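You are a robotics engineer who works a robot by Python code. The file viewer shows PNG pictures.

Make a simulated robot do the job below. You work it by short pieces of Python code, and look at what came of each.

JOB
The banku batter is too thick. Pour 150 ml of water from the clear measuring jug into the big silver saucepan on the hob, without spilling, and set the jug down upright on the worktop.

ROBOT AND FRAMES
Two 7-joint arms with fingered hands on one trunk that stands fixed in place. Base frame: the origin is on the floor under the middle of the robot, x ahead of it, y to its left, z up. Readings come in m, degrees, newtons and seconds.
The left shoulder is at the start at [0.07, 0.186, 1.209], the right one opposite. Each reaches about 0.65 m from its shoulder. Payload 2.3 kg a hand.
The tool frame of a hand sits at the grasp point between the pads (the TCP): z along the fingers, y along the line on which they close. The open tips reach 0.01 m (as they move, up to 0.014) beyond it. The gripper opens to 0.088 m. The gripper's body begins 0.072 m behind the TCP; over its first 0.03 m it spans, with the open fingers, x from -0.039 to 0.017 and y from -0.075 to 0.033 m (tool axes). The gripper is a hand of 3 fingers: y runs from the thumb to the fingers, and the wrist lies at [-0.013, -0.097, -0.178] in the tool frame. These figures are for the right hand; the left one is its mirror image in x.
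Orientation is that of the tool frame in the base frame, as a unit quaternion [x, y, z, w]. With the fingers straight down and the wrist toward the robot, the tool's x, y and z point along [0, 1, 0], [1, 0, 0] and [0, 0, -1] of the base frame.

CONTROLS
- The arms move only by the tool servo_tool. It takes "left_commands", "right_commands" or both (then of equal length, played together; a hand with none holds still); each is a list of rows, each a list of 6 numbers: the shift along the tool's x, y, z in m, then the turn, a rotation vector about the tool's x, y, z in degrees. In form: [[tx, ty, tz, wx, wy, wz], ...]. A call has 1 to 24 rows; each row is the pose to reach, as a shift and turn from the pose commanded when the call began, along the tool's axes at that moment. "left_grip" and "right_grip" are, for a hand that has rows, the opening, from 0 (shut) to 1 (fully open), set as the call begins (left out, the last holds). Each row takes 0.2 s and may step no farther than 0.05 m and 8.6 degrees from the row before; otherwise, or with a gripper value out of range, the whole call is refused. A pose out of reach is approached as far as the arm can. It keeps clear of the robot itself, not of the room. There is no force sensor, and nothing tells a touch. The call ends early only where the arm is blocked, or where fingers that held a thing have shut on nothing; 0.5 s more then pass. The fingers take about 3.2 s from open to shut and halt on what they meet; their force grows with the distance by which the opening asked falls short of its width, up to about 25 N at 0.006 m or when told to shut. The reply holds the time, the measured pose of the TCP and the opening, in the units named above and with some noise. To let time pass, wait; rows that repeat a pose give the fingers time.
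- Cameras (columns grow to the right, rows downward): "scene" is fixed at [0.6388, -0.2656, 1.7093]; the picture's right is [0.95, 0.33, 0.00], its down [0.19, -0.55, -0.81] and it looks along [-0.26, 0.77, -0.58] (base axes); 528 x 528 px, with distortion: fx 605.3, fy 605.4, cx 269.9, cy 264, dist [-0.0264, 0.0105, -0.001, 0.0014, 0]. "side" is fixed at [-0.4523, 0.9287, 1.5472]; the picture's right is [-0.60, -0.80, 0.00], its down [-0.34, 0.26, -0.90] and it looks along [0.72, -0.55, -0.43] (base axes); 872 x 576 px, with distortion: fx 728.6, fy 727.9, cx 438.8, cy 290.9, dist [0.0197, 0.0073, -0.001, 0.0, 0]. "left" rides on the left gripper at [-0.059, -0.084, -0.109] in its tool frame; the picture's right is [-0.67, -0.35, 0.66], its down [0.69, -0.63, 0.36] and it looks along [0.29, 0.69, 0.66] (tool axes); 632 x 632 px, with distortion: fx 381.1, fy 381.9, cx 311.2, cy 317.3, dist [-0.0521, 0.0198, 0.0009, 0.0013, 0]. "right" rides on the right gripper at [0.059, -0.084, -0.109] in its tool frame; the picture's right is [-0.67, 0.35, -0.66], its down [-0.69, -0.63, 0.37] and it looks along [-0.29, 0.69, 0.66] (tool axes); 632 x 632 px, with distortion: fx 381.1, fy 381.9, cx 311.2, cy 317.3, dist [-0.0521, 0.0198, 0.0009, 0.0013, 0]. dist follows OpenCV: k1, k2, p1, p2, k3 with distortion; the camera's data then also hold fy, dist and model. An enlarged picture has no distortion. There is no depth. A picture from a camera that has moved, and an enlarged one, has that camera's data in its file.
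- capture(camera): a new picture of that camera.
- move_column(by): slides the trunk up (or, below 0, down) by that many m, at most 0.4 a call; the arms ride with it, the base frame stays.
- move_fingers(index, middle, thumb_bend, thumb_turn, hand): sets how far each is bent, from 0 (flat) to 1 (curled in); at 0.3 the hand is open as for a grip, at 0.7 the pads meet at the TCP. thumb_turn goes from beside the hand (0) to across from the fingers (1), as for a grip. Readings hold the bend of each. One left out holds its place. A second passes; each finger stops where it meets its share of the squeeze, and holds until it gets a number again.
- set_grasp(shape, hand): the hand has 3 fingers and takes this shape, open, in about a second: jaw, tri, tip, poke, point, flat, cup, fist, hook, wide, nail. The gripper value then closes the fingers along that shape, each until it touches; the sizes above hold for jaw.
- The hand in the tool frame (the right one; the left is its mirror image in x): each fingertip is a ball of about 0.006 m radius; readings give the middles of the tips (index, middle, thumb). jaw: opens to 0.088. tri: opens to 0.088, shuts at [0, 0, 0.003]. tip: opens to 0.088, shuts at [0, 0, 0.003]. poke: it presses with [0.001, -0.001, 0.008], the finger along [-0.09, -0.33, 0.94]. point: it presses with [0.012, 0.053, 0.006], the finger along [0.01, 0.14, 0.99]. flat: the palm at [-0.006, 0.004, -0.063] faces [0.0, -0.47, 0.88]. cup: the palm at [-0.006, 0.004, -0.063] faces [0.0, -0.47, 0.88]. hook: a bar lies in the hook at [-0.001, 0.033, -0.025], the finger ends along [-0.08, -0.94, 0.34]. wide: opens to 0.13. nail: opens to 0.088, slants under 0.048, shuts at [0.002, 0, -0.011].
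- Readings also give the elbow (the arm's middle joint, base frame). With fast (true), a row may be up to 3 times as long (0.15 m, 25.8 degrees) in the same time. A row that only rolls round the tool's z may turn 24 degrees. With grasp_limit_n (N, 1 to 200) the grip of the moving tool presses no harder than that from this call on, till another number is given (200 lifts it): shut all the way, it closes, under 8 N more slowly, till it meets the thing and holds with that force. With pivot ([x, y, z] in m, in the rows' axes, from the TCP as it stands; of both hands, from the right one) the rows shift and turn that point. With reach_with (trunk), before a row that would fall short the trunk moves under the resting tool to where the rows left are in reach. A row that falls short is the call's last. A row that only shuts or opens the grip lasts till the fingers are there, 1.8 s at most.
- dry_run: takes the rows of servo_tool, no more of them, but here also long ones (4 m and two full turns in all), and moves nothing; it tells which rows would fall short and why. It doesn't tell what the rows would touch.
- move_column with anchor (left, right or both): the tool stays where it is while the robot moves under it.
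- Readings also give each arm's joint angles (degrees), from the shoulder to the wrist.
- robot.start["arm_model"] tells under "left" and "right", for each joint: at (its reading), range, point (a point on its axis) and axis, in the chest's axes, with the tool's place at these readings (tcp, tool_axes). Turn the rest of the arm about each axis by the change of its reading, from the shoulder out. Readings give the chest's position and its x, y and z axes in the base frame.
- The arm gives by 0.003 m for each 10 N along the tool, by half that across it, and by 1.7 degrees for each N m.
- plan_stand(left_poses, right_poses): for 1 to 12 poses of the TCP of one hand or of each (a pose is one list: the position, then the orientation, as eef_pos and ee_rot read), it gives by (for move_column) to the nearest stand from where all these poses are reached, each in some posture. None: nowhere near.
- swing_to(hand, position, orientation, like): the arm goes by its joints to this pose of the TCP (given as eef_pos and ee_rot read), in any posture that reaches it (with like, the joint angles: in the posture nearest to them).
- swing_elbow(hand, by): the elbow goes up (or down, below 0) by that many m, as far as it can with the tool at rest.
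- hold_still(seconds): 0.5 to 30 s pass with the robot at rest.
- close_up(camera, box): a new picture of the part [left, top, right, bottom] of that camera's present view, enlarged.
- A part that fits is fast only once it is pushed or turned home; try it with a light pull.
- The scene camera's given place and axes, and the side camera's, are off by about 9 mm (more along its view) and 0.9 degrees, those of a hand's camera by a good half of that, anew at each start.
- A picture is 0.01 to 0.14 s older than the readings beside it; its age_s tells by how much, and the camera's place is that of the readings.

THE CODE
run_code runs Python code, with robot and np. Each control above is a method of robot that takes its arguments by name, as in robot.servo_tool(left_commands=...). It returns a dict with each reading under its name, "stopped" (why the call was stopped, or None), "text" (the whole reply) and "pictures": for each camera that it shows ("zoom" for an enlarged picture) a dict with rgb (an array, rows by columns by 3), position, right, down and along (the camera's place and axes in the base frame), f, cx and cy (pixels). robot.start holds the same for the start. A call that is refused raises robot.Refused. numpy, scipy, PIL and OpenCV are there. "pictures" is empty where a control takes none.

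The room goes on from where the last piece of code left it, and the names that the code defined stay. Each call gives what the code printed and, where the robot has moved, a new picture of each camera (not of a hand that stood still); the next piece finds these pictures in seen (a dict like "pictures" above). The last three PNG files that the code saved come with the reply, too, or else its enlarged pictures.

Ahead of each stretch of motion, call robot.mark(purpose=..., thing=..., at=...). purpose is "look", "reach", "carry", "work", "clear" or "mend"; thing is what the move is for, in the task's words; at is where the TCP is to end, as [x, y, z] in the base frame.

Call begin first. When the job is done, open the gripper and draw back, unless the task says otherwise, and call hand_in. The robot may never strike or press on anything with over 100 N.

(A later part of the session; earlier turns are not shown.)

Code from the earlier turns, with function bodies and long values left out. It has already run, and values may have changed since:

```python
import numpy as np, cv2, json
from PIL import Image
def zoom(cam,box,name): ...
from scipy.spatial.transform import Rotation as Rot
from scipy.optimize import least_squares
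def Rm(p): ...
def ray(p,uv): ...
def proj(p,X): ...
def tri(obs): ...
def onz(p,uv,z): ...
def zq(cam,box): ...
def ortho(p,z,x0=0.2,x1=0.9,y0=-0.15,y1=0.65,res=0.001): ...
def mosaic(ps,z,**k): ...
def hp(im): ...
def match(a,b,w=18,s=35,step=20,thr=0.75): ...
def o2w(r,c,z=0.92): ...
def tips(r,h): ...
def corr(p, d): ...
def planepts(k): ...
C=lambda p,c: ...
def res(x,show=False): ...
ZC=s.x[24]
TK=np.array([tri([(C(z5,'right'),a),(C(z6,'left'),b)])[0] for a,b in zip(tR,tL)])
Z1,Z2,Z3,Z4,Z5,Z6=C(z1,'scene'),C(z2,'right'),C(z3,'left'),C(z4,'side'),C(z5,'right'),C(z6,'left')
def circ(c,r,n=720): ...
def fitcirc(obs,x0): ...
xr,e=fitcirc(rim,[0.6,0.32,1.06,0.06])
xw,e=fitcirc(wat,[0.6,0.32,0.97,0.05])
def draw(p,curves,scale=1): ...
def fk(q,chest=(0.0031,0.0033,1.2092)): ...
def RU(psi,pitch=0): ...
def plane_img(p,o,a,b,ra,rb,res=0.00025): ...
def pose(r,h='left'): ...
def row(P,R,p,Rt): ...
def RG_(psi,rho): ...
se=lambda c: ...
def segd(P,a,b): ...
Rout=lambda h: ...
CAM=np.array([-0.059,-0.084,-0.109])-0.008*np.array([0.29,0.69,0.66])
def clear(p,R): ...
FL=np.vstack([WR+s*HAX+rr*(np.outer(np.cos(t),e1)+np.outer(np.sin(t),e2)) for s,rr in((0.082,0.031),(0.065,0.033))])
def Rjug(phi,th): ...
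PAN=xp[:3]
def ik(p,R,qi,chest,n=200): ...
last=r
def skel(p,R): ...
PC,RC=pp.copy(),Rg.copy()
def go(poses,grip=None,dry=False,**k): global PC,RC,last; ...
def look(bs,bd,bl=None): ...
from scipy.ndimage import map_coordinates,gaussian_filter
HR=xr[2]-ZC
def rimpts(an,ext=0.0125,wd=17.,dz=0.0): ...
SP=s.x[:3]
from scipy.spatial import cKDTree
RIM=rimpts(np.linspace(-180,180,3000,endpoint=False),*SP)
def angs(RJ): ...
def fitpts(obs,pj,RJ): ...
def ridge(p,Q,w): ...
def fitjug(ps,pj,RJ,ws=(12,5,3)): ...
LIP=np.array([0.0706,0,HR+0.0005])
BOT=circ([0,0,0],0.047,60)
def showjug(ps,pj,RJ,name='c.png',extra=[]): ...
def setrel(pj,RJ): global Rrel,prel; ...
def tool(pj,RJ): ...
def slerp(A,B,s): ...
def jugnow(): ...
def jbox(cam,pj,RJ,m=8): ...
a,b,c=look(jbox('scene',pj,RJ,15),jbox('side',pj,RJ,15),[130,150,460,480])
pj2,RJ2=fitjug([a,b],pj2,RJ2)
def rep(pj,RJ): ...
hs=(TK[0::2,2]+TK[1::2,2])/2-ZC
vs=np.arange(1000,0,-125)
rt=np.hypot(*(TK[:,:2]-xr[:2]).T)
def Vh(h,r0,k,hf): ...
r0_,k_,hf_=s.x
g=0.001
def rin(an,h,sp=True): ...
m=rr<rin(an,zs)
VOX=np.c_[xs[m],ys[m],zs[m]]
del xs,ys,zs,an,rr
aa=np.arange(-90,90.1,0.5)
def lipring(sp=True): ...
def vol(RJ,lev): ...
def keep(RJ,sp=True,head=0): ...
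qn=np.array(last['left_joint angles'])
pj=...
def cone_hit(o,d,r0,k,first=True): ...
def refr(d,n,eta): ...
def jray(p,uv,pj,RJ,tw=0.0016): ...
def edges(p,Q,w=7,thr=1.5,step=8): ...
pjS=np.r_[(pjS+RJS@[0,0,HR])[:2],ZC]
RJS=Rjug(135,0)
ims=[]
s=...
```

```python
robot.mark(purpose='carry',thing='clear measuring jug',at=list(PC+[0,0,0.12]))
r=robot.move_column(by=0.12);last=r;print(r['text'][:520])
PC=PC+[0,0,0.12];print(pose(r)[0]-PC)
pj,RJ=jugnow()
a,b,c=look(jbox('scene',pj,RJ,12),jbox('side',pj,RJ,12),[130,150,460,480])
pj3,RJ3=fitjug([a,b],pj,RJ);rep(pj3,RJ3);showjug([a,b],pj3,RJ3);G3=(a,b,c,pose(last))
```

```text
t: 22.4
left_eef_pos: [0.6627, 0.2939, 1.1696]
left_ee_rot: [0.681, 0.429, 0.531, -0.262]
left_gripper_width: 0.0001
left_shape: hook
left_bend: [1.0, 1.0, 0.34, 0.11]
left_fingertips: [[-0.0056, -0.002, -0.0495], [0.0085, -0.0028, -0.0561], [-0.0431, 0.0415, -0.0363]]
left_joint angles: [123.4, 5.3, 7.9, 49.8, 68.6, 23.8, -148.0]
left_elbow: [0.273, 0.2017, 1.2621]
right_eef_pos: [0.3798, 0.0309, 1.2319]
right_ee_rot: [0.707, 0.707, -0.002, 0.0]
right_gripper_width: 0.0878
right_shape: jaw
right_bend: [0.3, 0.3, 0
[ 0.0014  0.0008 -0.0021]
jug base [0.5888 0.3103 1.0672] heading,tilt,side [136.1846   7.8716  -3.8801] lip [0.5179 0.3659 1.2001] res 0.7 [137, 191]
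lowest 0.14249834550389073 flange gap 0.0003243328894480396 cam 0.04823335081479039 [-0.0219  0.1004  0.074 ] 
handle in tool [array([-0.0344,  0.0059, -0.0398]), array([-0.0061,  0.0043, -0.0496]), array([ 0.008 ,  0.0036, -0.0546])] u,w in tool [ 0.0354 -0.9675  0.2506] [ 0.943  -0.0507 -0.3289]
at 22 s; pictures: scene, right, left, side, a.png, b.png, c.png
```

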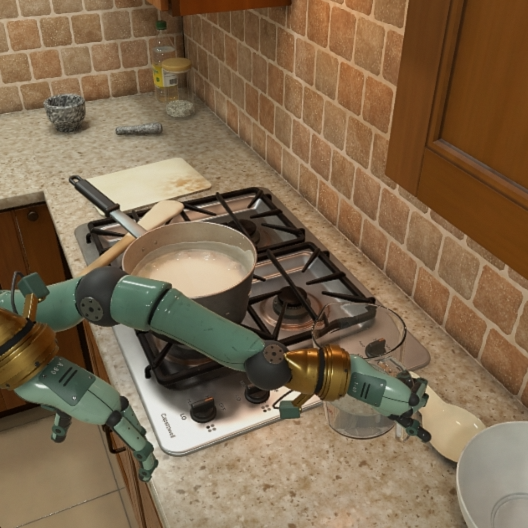

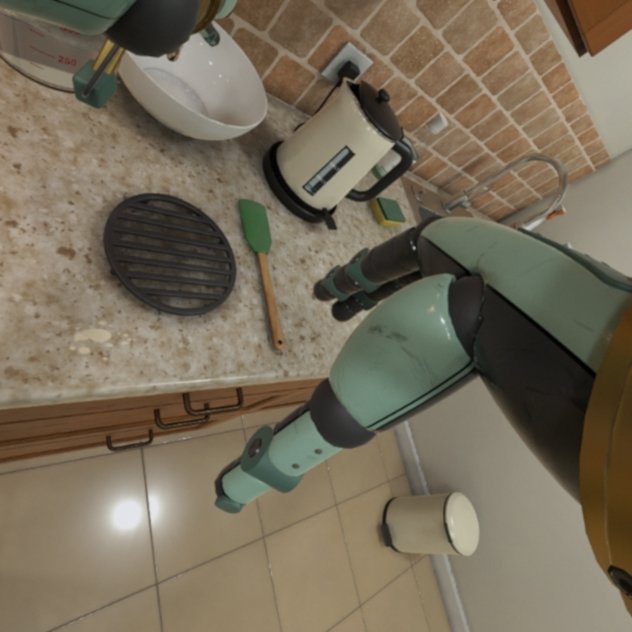

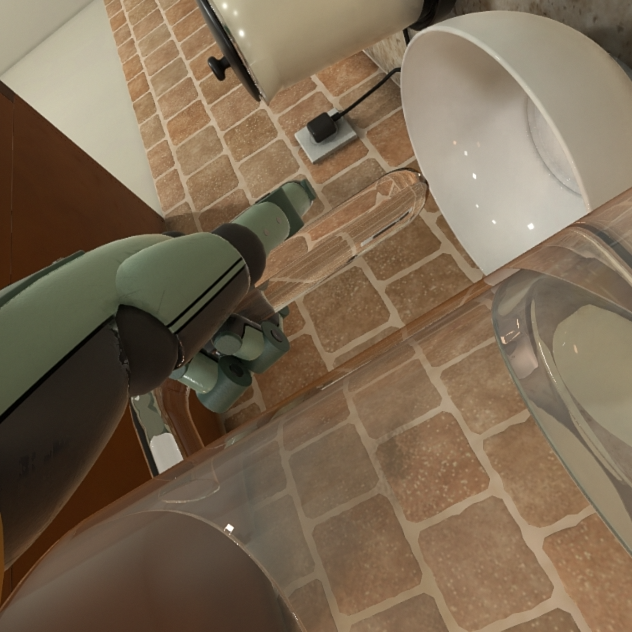

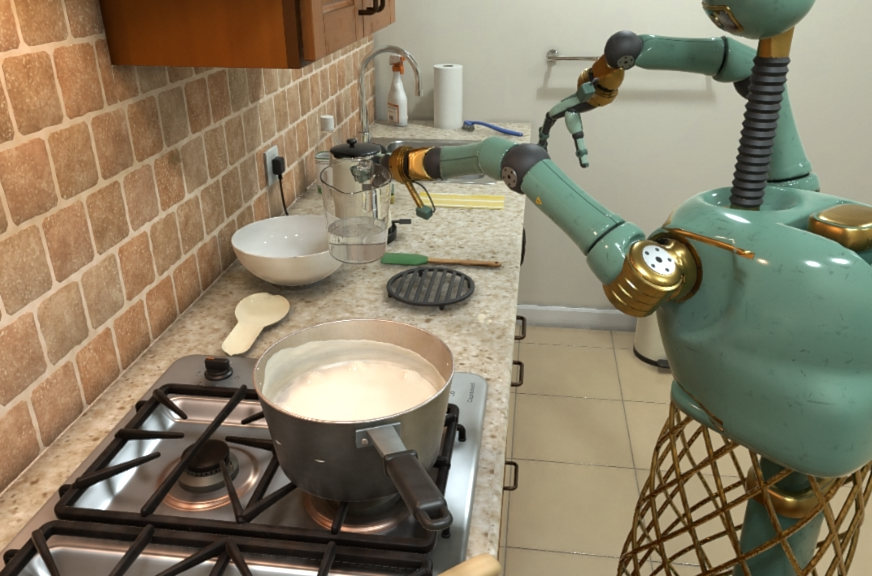

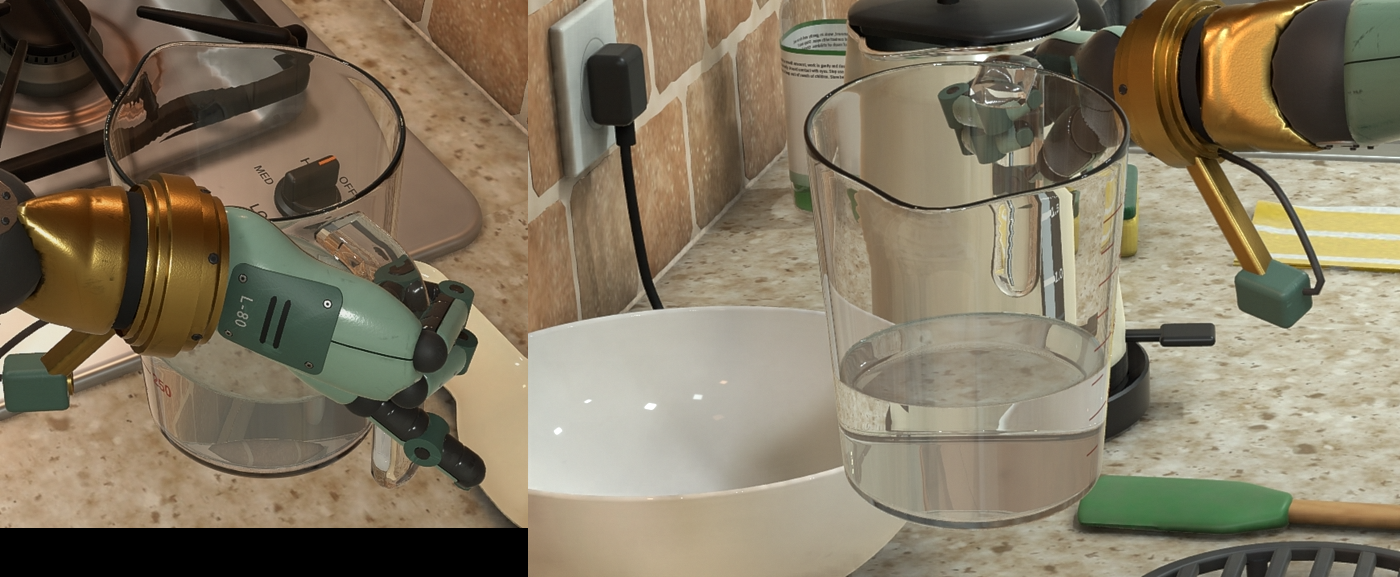

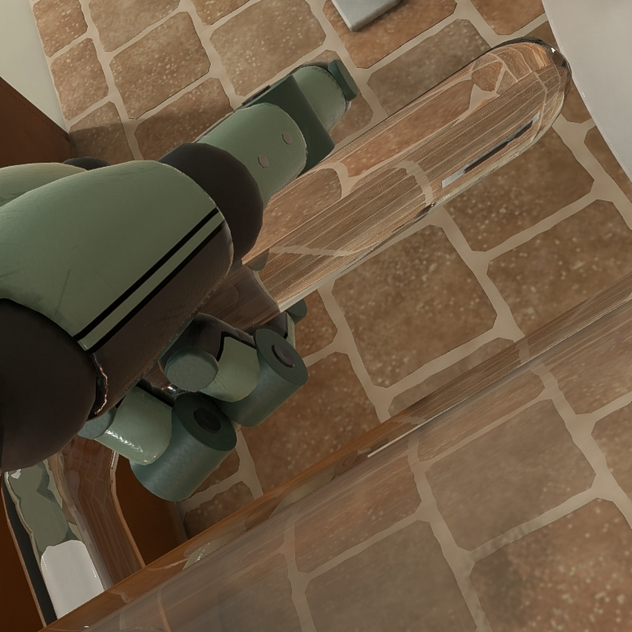

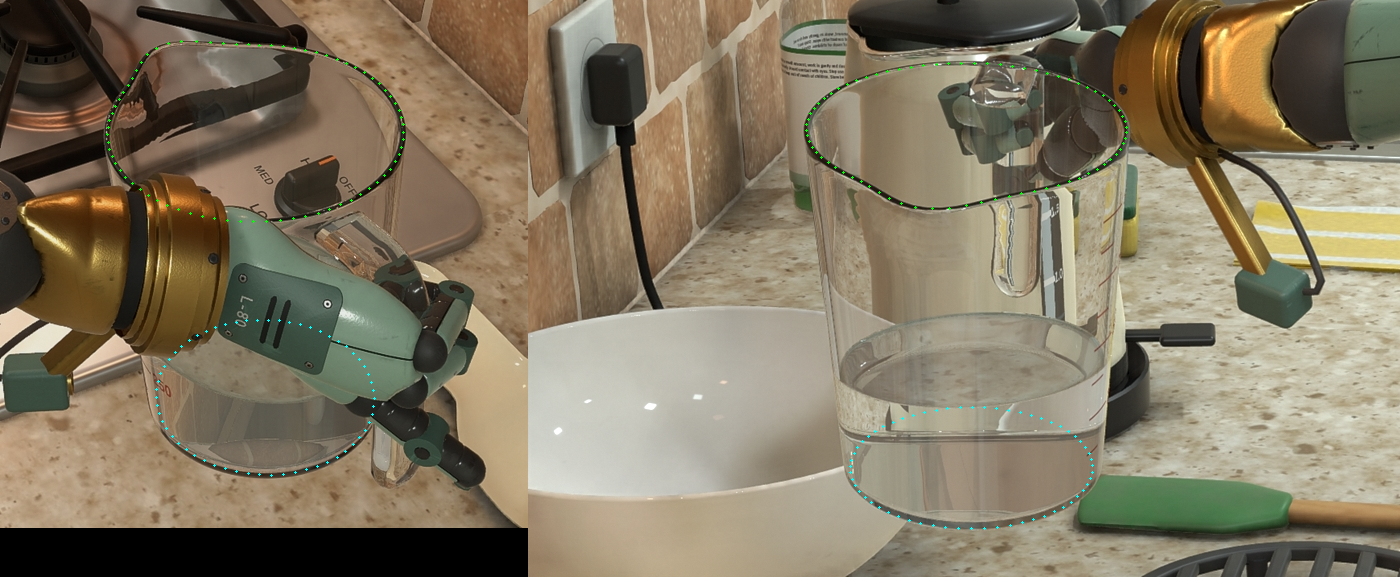

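```python
setrel(pj3,RJ3)
WALL=np.vstack([circ([0,0,h],Rout(h),72) for h in np.arange(0,HR,0.004)]+[RIM[::20]])
PANS=np.vstack([circ([PAN[0],PAN[1],z],0.1215,240) for z in np.arange(0.98,PAN[2]+0.002,0.008)]+[circ(PAN+[0,0,0.002],0.12,240)]);PT_=cKDTree(PANS)
def panclear(pj,RJ):
    p,R=tool(pj,RJ);return PT_.query(WALL@RJ.T+pj)[0].min(),PT_.query(R@CAM+p)[0]-0.018
mj=lambda s:(lambda s:s**3*(10-15*s+6*s*s))(np.clip(s,0,1))
sm=lambda s:(lambda s:s*s*(3-2*s))(np.clip(s,0,1))
def Rj3(phi,th,sd=0):
    u=np.array([np.cos(np.radians(phi)),np.sin(np.radians(phi)),0]);return Rot.from_rotvec(np.radians(sd)*u).as_matrix()@Rjug(phi,th)
print(angs(Rj3(*angs(RJ3))),angs(RJ3))
PHI=165;uP=Rjug(PHI,0)[:,0]
lip0=pj3+RJ3@LIP;lip1=np.r_[PAN[:2],1.145]-0.05*uP;A0=angs(RJ3)
off=PC-pose(last)[0]
poses=[]
for i in range(1,25):
    s_=sm(i/24);t_=sm((i/24-0.25)/0.75)
    RJ=Rj3(A0[0]+(PHI-A0[0])*s_,A0[1]+(42-A0[1])*t_,A0[2]*(1-s_));lip=lip0+(lip1-lip0)*np.array([s_,s_,t_]);pj=lip-RJ@LIP
    p,R=tool(pj,RJ);poses.append((p+off*(1-s_),R))
    if i%3==0: print(i,lip,angs(RJ).round(1),np.round(panclear(pj,RJ),3))
ext=[tool(np.r_[lip1[:2],1.125]-Rjug(PHI,th)@LIP,Rjug(PHI,th)) for th in (55,63,70)]
print(go(poses[1::2]+ext,dry=True))
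```

```text
[136.1846   7.8716  -3.8801] [136.1846   7.8716  -3.8801]
3 [0.5071 0.3728 1.2001] [137.4   7.9  -3.7] [0.237 0.29 ]
6 [0.4788 0.391  1.2001] [140.7   7.9  -3.3] [0.207 0.263]
9 [0.4388 0.4168 1.1961] [145.3  10.4  -2.7] [0.163 0.227]
12 [0.3929 0.4463 1.1858] [150.6  16.7  -1.9] [0.115 0.187]
15 [0.347  0.4759 1.1726] [155.9  24.9  -1.2] [0.068 0.146]
18 [0.307  0.5016 1.1593] [160.5  33.2  -0.6] [0.031 0.111]
21 [0.2787 0.5199 1.1491] [163.8  39.5  -0.2] [0.007 0.086]
24 [0.2679 0.5268 1.145 ] [165.  42.  -0.] [0.    0.078]
every row is in reach
left fingertips at the last pose, as now bent (base frame): [[0.36, 0.502, 1.259], [0.346, 0.503, 1.264], [0.414, 0.498, 1.282]]
at 22 s; pictures: scene, side
```

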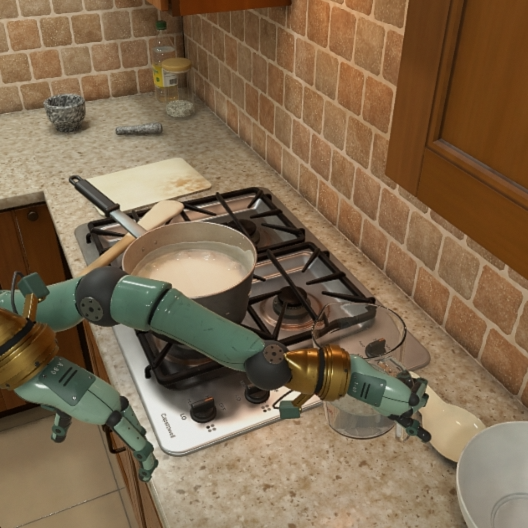

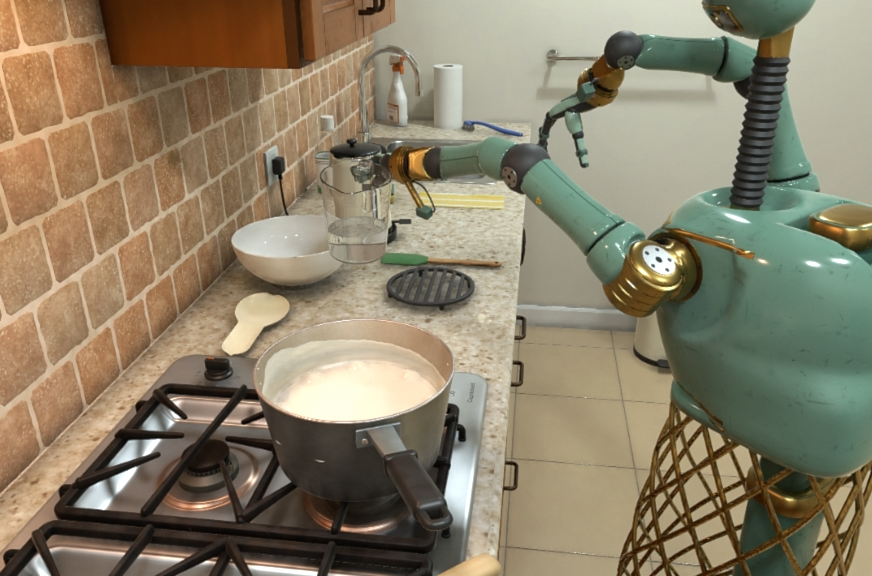

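```python
def pourpose(th,back,z,phi=None,sd=0):
    phi=PHI if phi is None else phi
    RJ=Rj3(phi,th,sd);return np.r_[PAN[:2],z]-back*uP-RJ@LIP,RJ
for th in (42,50,55,62,68):
    print(th,[(bk,z,round(panclear(*pourpose(th,bk,z))[0],3)) for bk in (0.055,0.065) for z in (1.125,1.14,1.16)])
lip1=np.r_[PAN[:2],1.16]-0.068*uP
poses=[];cl=[]
for i in range(1,25):
    s_=sm(i/24);t_=sm((i/24-0.25)/0.75)
    RJ=Rj3(A0[0]+(PHI-A0[0])*s_,A0[1]+(42-A0[1])*t_,A0[2]*(1-s_));lip=lip0+(lip1-lip0)*np.array([s_,s_,t_]);pj=lip-RJ@LIP
    p,R=tool(pj,RJ);poses.append((p+off*(1-s_),R));cl.append(panclear(pj,RJ)[0])
print(min(cl));assert min(cl)>0.015
robot.mark(purpose='carry',thing='clear measuring jug to the big silver saucepan',at=list(poses[-1][0]))
r=go(poses)
pj,RJ=jugnow();print(angs(RJ),pj+RJ@LIP)
a,b,c=look(jbox('scene',pj,RJ,8),jbox('side',pj,RJ,8),[130,150,460,480])
pj4,RJ4=fitjug([a,b],pj,RJ);rep(pj4,RJ4);showjug([a,b],pj4,RJ4);G4=(a,b,c,pose(last))
```

```text
42 [(0.055, 1.125, np.float64(0.001)), (0.055, 1.14, np.float64(0.001)), (0.055, 1.16, np.float64(0.013)), (0.065, 1.125, np.float64(0.001)), (0.065, 1.14, np.float64(0.006)), (0.065, 1.16, np.float64(0.02))]
50 [(0.055, 1.125, np.float64(0.0)), (0.055, 1.14, np.float64(0.01)), (0.055, 1.16, np.float64(0.026)), (0.065, 1.125, np.float64(0.004)), (0.065, 1.14, np.float64(0.016)), (0.065, 1.16, np.float64(0.032))]
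55 [(0.055, 1.125, np.float64(0.004)), (0.055, 1.14, np.float64(0.017)), (0.055, 1.16, np.float64(0.034)), (0.065, 1.125, np.float64(0.01)), (0.065, 1.14, np.float64(0.022)), (0.065, 1.16, np.float64(0.039))]
62 [(0.055, 1.125, np.float64(0.013)), (0.055, 1.14, np.float64(0.027)), (0.055, 1.16, np.float64(0.045)), (0.065, 1.125, np.float64(0.017)), (0.065, 1.14, np.float64(0.031)), (0.065, 1.16, np.float64(0.049))]
68 [(0.055, 1.125, np.float64(0.021)), (0.055, 1.14, np.float64(0.035)), (0.055, 1.16, np.float64(0.054)), (0.065, 1.125, np.float64(0.024)), (0.065, 1.14, np.float64(0.038)), (0.065, 1.16, np.float64(0.057))]
0.0225419925369117
t 28.5 stopped None pos [0.4398 0.5291 1.2176] err [ 0.0009  0.0004 -0.0011] [ 0.0726  0.0214 -0.1436] w 0.0001 [1.0, 1.0, 0.34, 0.11] [[-0.0056, -0.002, -0.0495], [0.0085, -0.0028, -0.0561], [-0.0437, 0.0411, -0.0359]] q [170.6, 32.3, -23.2, 103.5, 17.2, 46.8, -80.7] elbow [0.1207, 0.3186, 1.3418] chest [0.0051, 0.0044, 1.1588]
[164.8564  41.9605  -0.0646] [0.2861 0.523  1.159 ]
jug base [0.4282 0.4867 1.0988] heading,tilt,side [164.1622  40.5015  -1.4317] lip [0.286  0.5254 1.1626] res 0.58 [39, 198]
lowest 0.15074127684481786 flange gap -0.0003200068396750147 cam 0.049487075899936964 [-0.0243  0.1011  0.0741] 
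handle in tool [array([-0.0357,  0.0056, -0.0403]), array([-0.0075,  0.0047, -0.0507]), array([ 0.0066,  0.0043, -0.0558])] u,w in tool [ 0.0676 -0.962   0.2645] [ 0.9384 -0.0288 -0.3444]
at 29 s; pictures: scene, left, side, a.png, b.png, c.png
```

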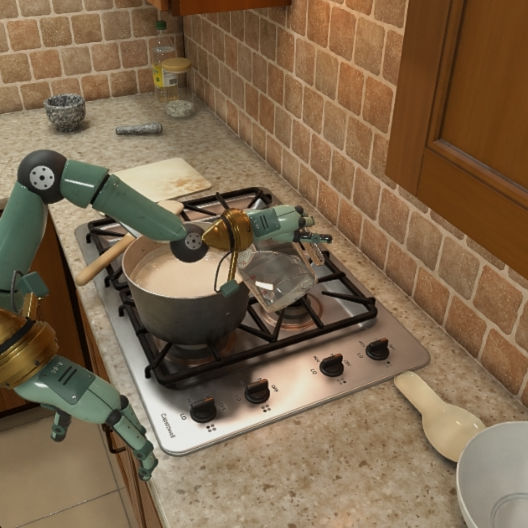

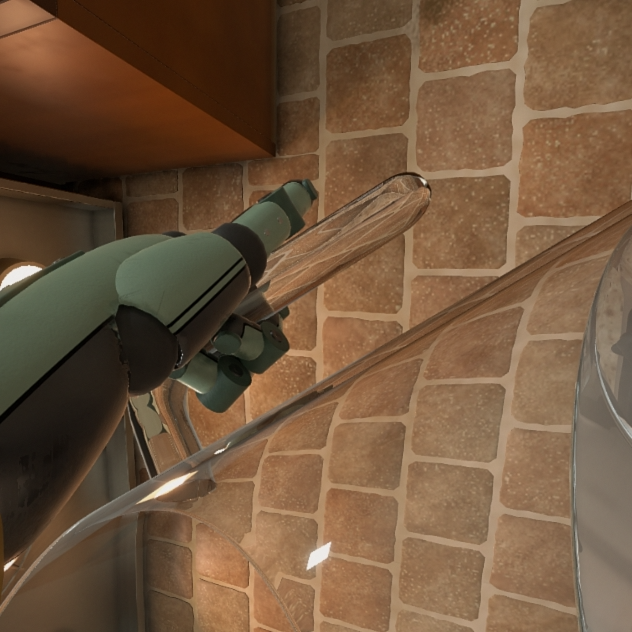

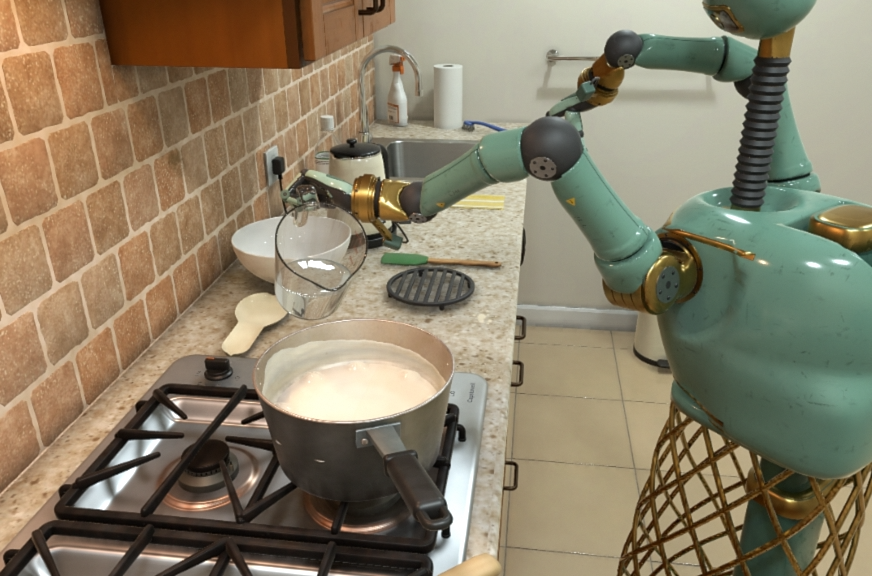

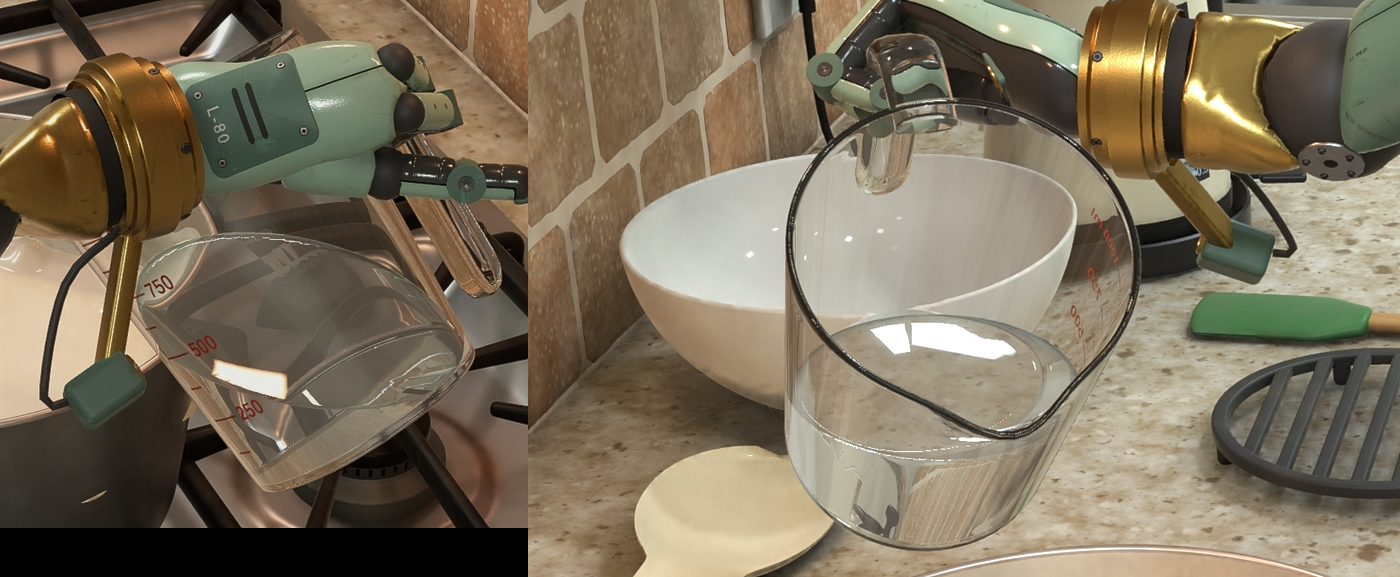

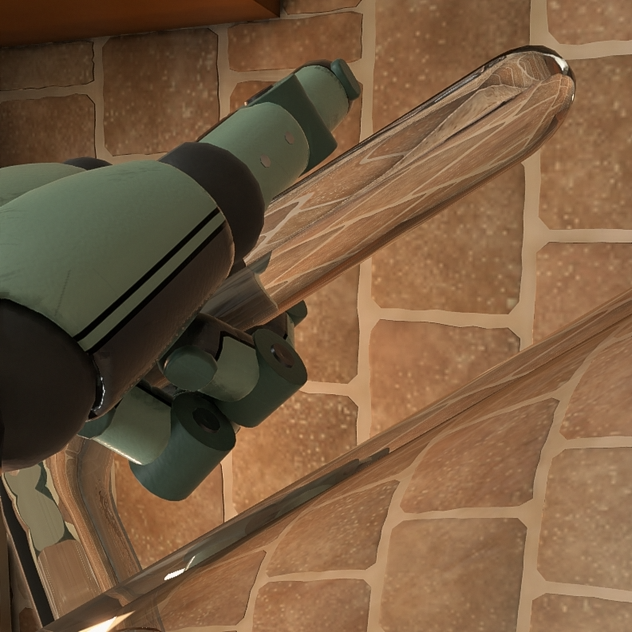

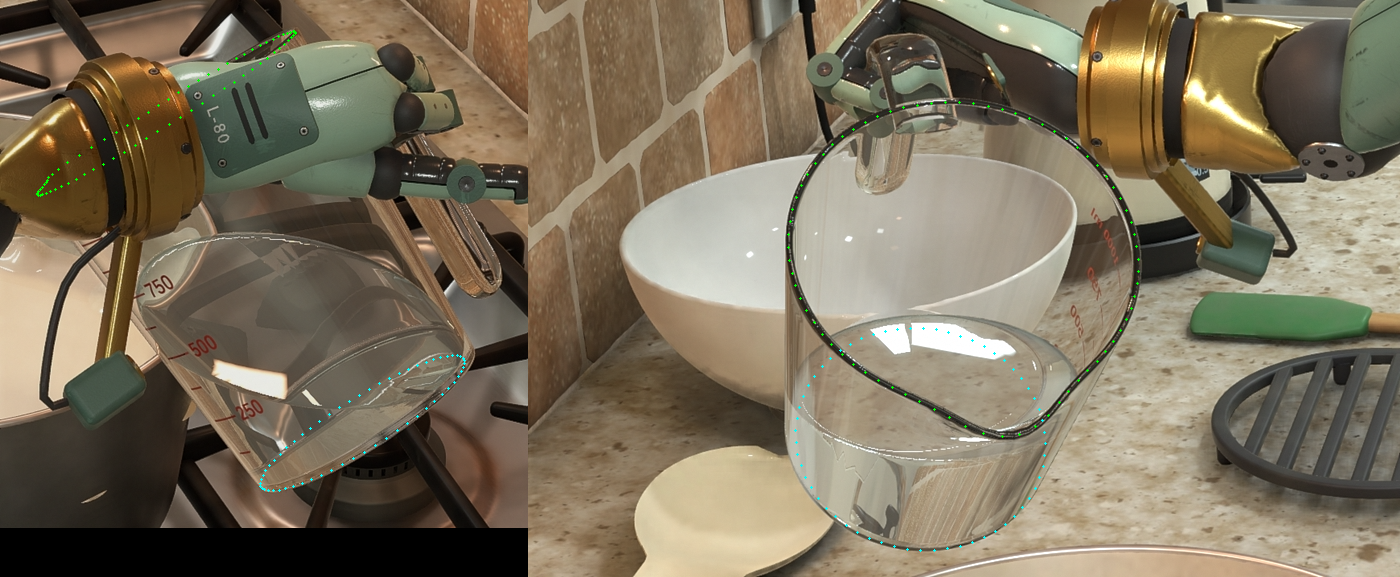

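```python
# ticks as lines in the jug's frame
TKJ=(TK-pjS)@Rjug(134.6,0);ta=np.degrees(np.arctan2(TKJ[:,1],TKJ[:,0]));print(ta,np.hypot(TKJ[:,0],TKJ[:,1])-Rout(TKJ[:,2]))
def wline(pj,RJ,lev,n=180,dr=-0.0003):
    o=[];hh=np.linspace(hf_,HR,400)
    for an in np.linspace(-180,180,n,endpoint=False):
        r=rin(an,hh)+dr;X=np.c_[r*np.cos(np.radians(an)),r*np.sin(np.radians(an)),hh];z=X@RJ[2]-lev
        if z[0]>0:
            X0=X[0].copy();X0[0]-=z[0]/RJ[2,0]
            if np.hypot(*X0[:2])<=r[0]: o.append(X0)
        elif z.max()>0: i=np.argmax(z>0);o.append(X[i-1]+(X[i]-X[i-1])*(-z[i-1])/(z[i]-z[i-1]))
    return np.array(o)@RJ.T+pj
from scipy.optimize import brentq
def level(RJ,v): return brentq(lambda l:vol(RJ,l)-v,-0.1,0.2)
pj4,RJ4=fitjug([b],pj4,RJ4)
a2=C(zq('scene',[225,235,320,320]),'scene');b2=C(zq('side',[272,245,362,322]),'side')
showjug([a2,b2],pj4,RJ4,extra=[(wline(pj4,RJ4,level(RJ4,348),90),(255,0,255)),(TKJ@RJ4.T+pj4,(255,255,0))])
pj4,RJ4=fitjug([a,b],*jugnow())
showjug([a2,b2],pj4,RJ4,name='b.png',extra=[(wline(pj4,RJ4,level(RJ4,348),90),(255,0,255)),(TKJ@RJ4.T+pj4,(255,255,0))])
```

```text
[68.9909 86.7288 68.9686 79.0262 69.022  86.8502 69.0742 79.1946 69.0069 86.724  69.0861 79.0375 69.1897 86.8591 69.1175 79.1854] [0.001  0.0006 0.0008 0.0008 0.0012 0.0008 0.0008 0.0007 0.0009 0.0005 0.0008 0.0008 0.0007 0.0007 0.0008 0.0008]
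jug base [0.4298 0.4857 1.0982] heading,tilt,side [164.1677  40.5384  -1.2911] lip [0.2876 0.5245 1.1619] res 0.53 [199]
jug base [0.4282 0.4867 1.0988] heading,tilt,side [164.1622  40.5015  -1.4317] lip [0.286  0.5254 1.1626] res 0.58 [39, 198]
at 29 s; pictures: c.png, b.png
```

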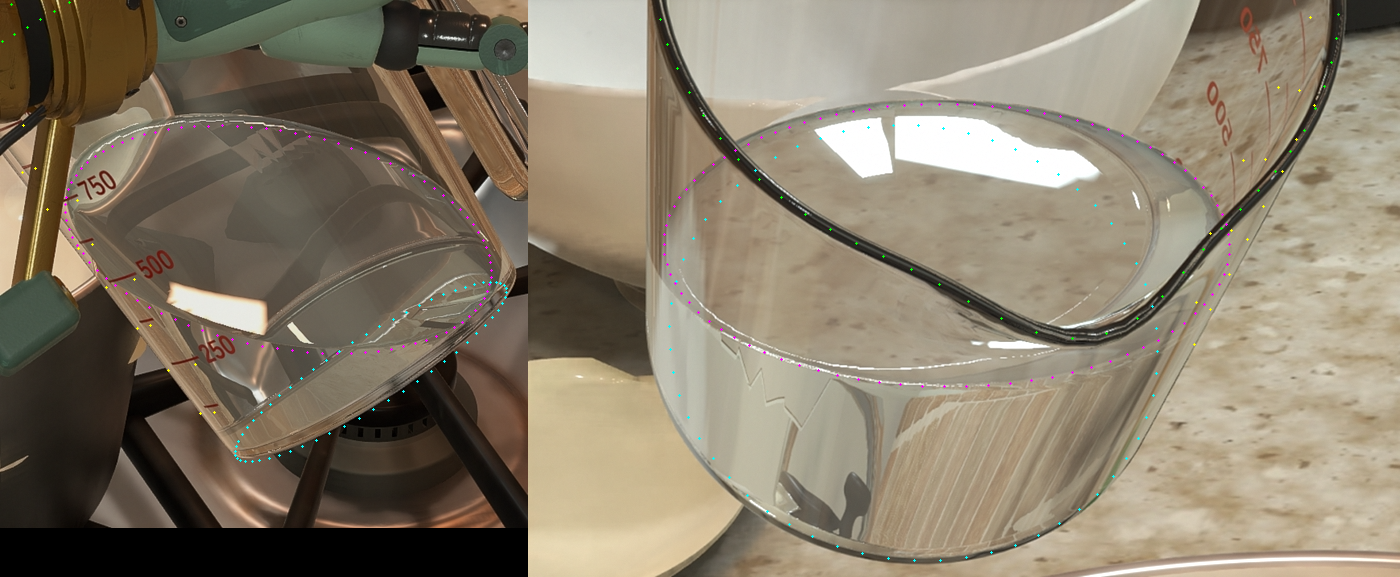

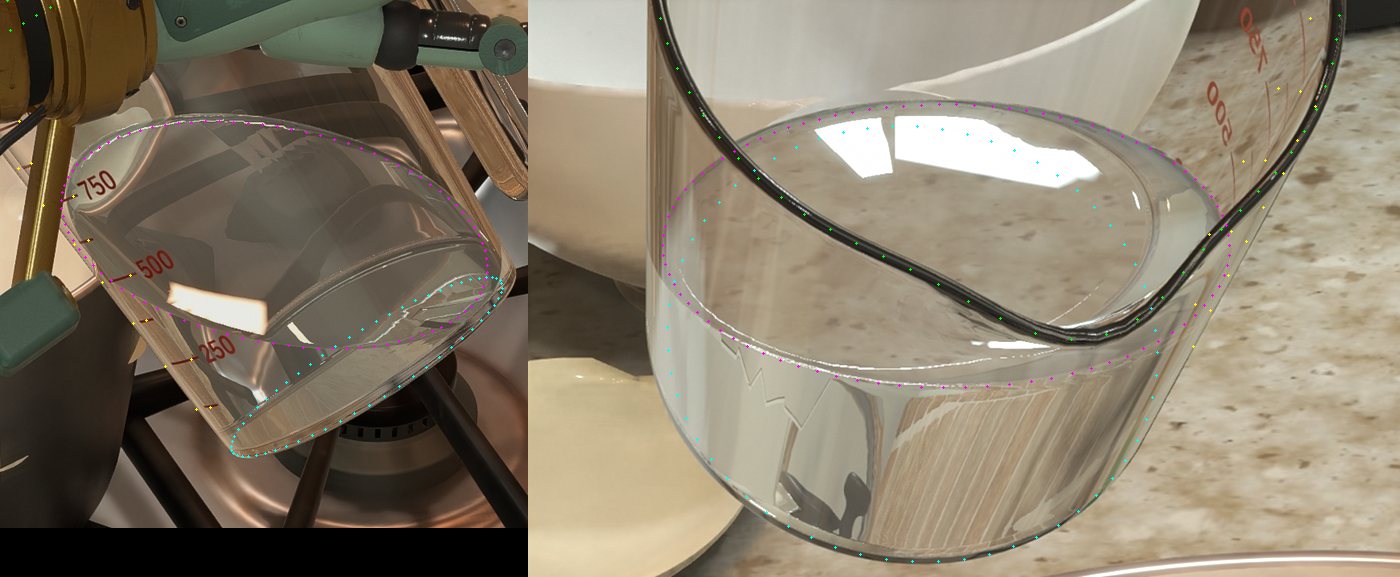

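```python
setrel(pj4,RJ4);off=PC-pose(last)[0];A0=angs(RJ4);lip0=pj4+RJ4@LIP
LP=np.r_[PAN[:2],1.137]-0.06*uP
poses=[];cl=[];N=18
for i in range(1,N+1):
    s_=sm(i/N)*0.5+0.5*(1-(1-i/N)**2)*min(1,i/3)
    RJ=Rj3(A0[0]+(PHI-A0[0])*s_,A0[1]+(58-A0[1])*s_,A0[2]*(1-s_));lip=lip0+(LP-lip0)*s_;pj=lip-RJ@LIP
    p,R=tool(pj,RJ);poses.append((p+off,R));cl.append(panclear(pj,RJ)[0])
print(min(cl));assert min(cl)>0.014
ext=[tool(LP-Rjug(PHI,th)@LIP,Rjug(PHI,th)) for th in (63,70)]
tx=go(poses+ext,dry=True);print(tx);assert 'every row' in tx
robot.mark(purpose='work',thing='pour water from the jug into the big silver saucepan',at=list(poses[-1][0]))
r=go(poses)
def survey(vs=(348,)):
    global a,b,c,pjm,RJm
    pj,RJ=jugnow();print('rigid',angs(RJ),pj+RJ@LIP)
    a=C(zq('scene',jbox('scene',pj,RJ,4)),'scene');b=C(zq('side',jbox('side',pj,RJ,4)),'side')
    pjm,RJm=fitjug([b],pj,RJ,(14,8));pjm,RJm=fitjug([b],pjm,RJm,(4,3));print('keeps',keep(RJm),keep(RJm,False))
    Image.fromarray(np.hstack([np.pad(a['rgb'],((0,b['rgb'].shape[0]-528),(0,0),(0,0))),b['rgb']])).save('a.png')
    showjug([a,b],pjm,RJm,name='b.png',extra=[(wline(pjm,RJm,level(RJm,v),90),col) for v,col in zip(vs,[(255,0,255),(255,255,0),(255,0,0)])])
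    c=C(zq('side',[240,260,480,430]),'side');Image.fromarray(c['rgb']).save('c.png')
survey((348,300))
```

```text
0.02094440390158051
every row is in reach
left fingertips at the last pose, as now bent (base frame): [[0.369, 0.5, 1.271], [0.355, 0.502, 1.276], [0.423, 0.497, 1.294]]
t 32.4 stopped None pos [0.4085 0.5372 1.2333] err [-0.0001  0.0002 -0.0003] [-0.1901  0.2618 -0.0279] w 0.0001 [1.0, 1.0, 0.34, 0.11] [[-0.006, -0.0016, -0.0502], [0.0073, -0.0021, -0.0579], [-0.0433, 0.0401, -0.0359]] q [165.0, 16.2, -41.0, 110.5, 5.7, 51.8, -32.6] elbow [0.1431, 0.2622, 1.362] chest [0.005, 0.004, 1.1586]
rigid [164.9726  57.7964   0.2514] [0.2762 0.5237 1.1385]
jug base [0.438  0.4745 1.1188] heading,tilt,side [163.4977  57.6125   0.8487] lip [0.285  0.5201 1.1364] res 0.51 [245]
jug base [0.4378 0.4749 1.1188] heading,tilt,side [163.5421  57.5952   0.746 ] lip [0.2848 0.5203 1.1365] res 0.5 [241]
keeps 305.23356739399554 447.02803184053016
at 34 s; pictures: scene, left, side, a.png, b.png, c.png
```

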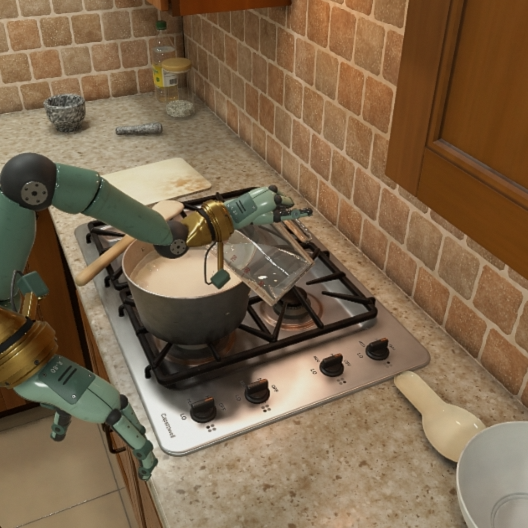

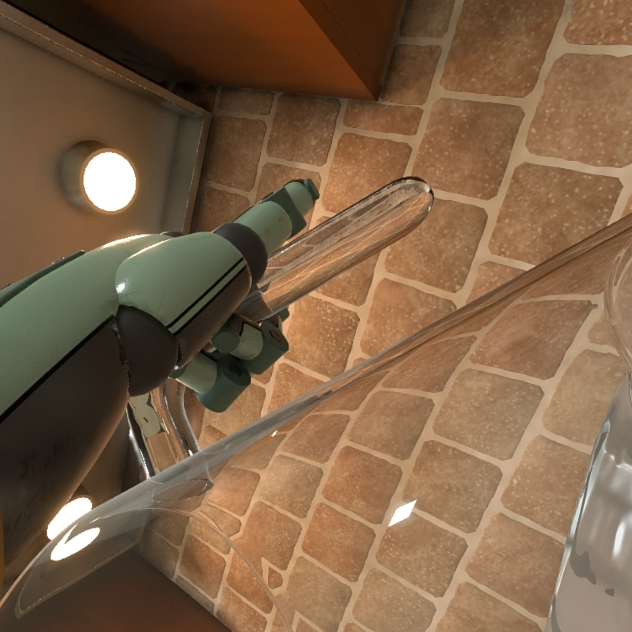

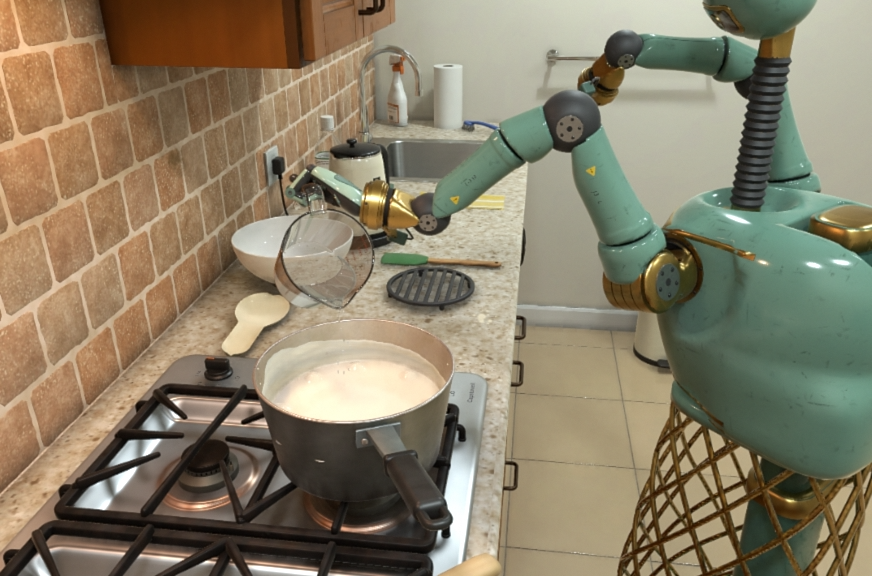

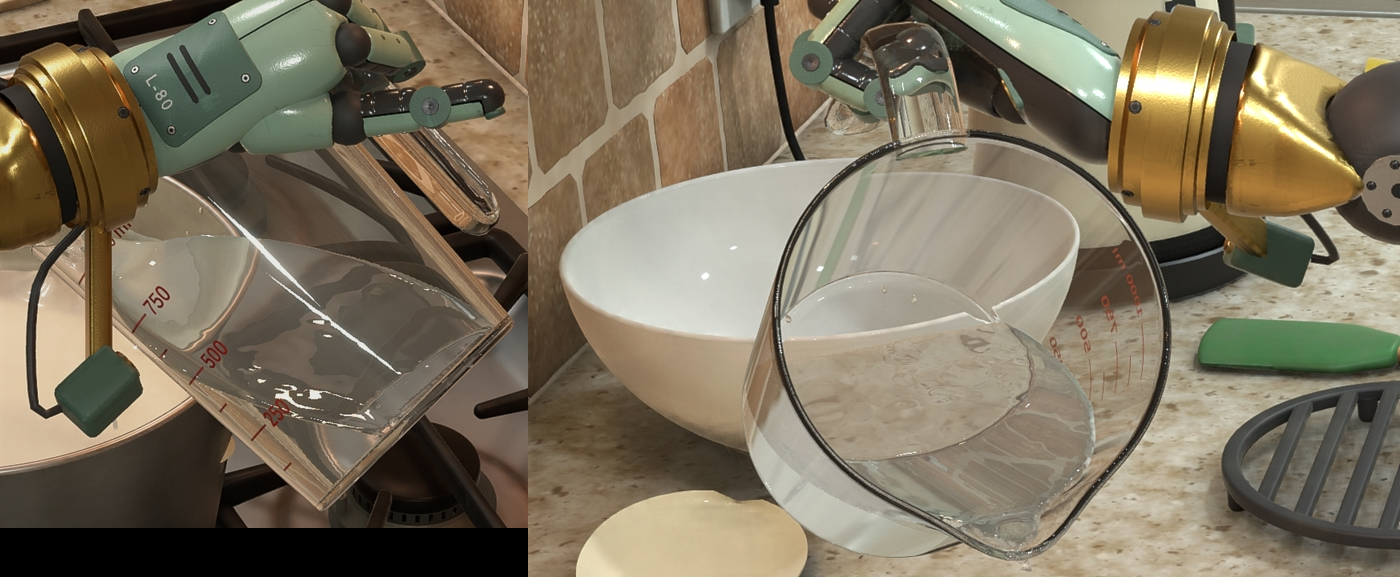

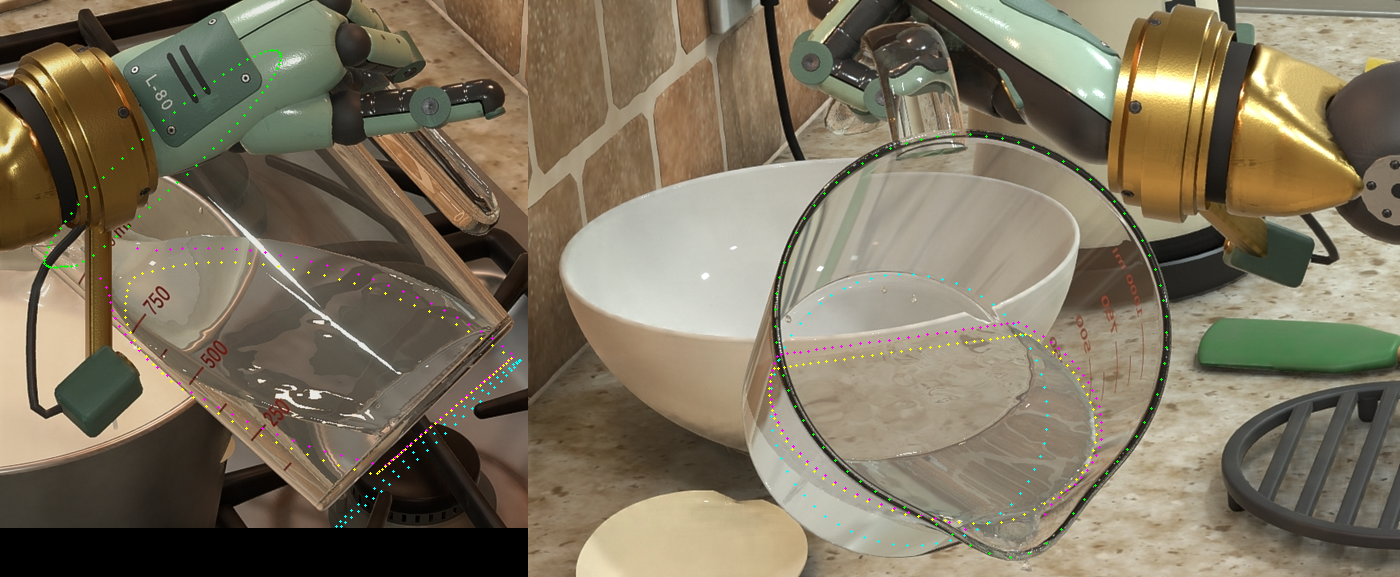

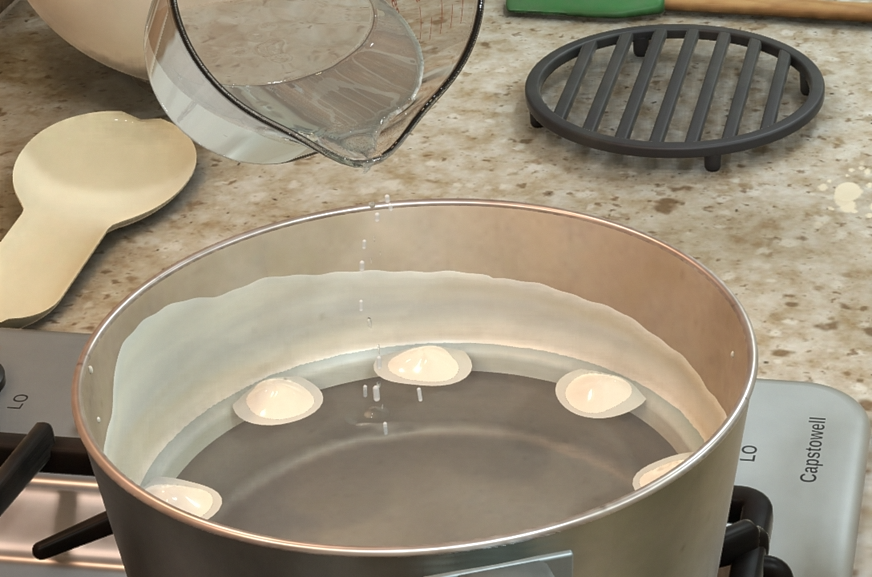

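```python
TH=(TKJ[0::2,2]+TKJ[1::2,2])/2
def tickpts(i,n=60,pad=0):
    an=np.radians(np.linspace(69.05-pad,(86.8 if i%2==0 else 79.1)+pad,n));r=Rout(TH[i])+0.0006;return np.c_[r*np.cos(an),r*np.sin(an),np.full(n,TH[i])]
def redmap(p):
    im=p['rgb'].astype(float)+8;m=np.log(im[...,0]/im[...,1])-0.7*np.log(im[...,1]/im[...,2]);m=gaussian_filter(m,0.7);return m-cv2.medianBlur(np.clip(m*200+60,0,255).astype(np.uint8),15)/200+0.3
def tickobs(p,pj,RJ,w):
    m=redmap(p);yy,xx=np.nonzero(m>0.1);P=np.c_[xx,yy].astype(float);o=[]
    if not len(P): return o
    for i in range(8):
        q=proj(p,tickpts(i,pad=1.0)@RJ.T+pj);d,j=cKDTree(q).query(P);k=(d<w)&(j>0)&(j<59)
        if k.sum()>12:
            ww=m[yy[k],xx[k]];o.append((i,(P[k]*ww[:,None]).sum(0)/ww.sum()))
    return o
def fit2(a,b,pj,RJ,ws=((10,10),(5,6),(3,4))):
    c0=np.array([0,0,HR]);dr=0
    for w,wt in ws:
        ro=[(p,ridge(p,RIM@RJ.T+pj,w)) for p in (b,)];to=[(p,i,u) for p in (a,) for i,u in tickobs(p,pj,RJ,wt)]
        def un(x):
            R=Rot.from_rotvec(x[3:6]).as_matrix()@RJ;return pj+RJ@c0+x[:3]-R@c0,R
        def sd(q,uv):
            _,i=cKDTree(q).query(uv);i=np.clip(i,1,len(q)-2);tg=q[i+1]-q[i-1];tg/=np.linalg.norm(tg,axis=1)[:,None];d=uv-q[i];return d[:,0]*tg[:,1]-d[:,1]*tg[:,0]
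        def f(x):
            p_,R=un(x);RM=RIM*[1+x[6],1+x[6],1]
            return np.concatenate([sd(proj(p,RM@R.T+p_),uv)*0.5 for p,uv in ro]+[sd(proj(p,tickpts(i,pad=5)@R.T+p_),u[None]) for p,i,u in to]+[[x[6]/0.01]])
        s=least_squares(f,np.r_[np.zeros(6),dr],loss='soft_l1',x_scale=[.001]*3+[.02]*3+[.01]);pj,RJ=un(s.x);dr=s.x[6]
    print('fit2 base',pj,angs(RJ),'lip',pj+RJ@LIP,'dr',round(dr,4),'ticks',[i for _,i,_ in to],s.fun[-1-len(to):-1].round(1));return pj,RJ
def survey(vs=(348,),pan=True):
    global a,b,c,pjm,RJm
    pj,RJ=jugnow();print('rigid',angs(RJ),pj+RJ@LIP)
    a=C(zq('scene',jbox('scene',pj,RJ,4)),'scene');b=C(zq('side',jbox('side',pj,RJ,4)),'side')
    if pan: c=C(zq('side',[240,260,480,430]),'side')
    pjm,RJm=fit2(a,b,pj,RJ);print('keeps',keep(RJm),keep(RJm,False))
    Image.fromarray(np.hstack([np.pad(a['rgb'],((0,b['rgb'].shape[0]-528),(0,0),(0,0))),b['rgb']])).save('a.png')
    showjug([a,b],pjm,RJm,name='b.png',extra=[(wline(pjm,RJm,level(RJm,v),90),col) for v,col in zip(vs,[(255,0,255),(255,255,0),(255,0,0)])])
    if pan: Image.fromarray(c['rgb']).save('c.png')
G5=(a,b,c,pose(last))
survey((348,300))
```

```text
rigid [164.9726  57.7964   0.2514] [0.2762 0.5237 1.1385]
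fit2 base [0.4322 0.4776 1.1212] [163.6094  57.5888   1.1898] lip [0.2792 0.5229 1.1389] dr -0.0071 ticks [2, 4, 6, 7] [-0.6  0.2  0.6 -0.2]
keeps 305.3729837907086 447.06120492783236
at 36 s; pictures: a.png, b.png, c.png
```

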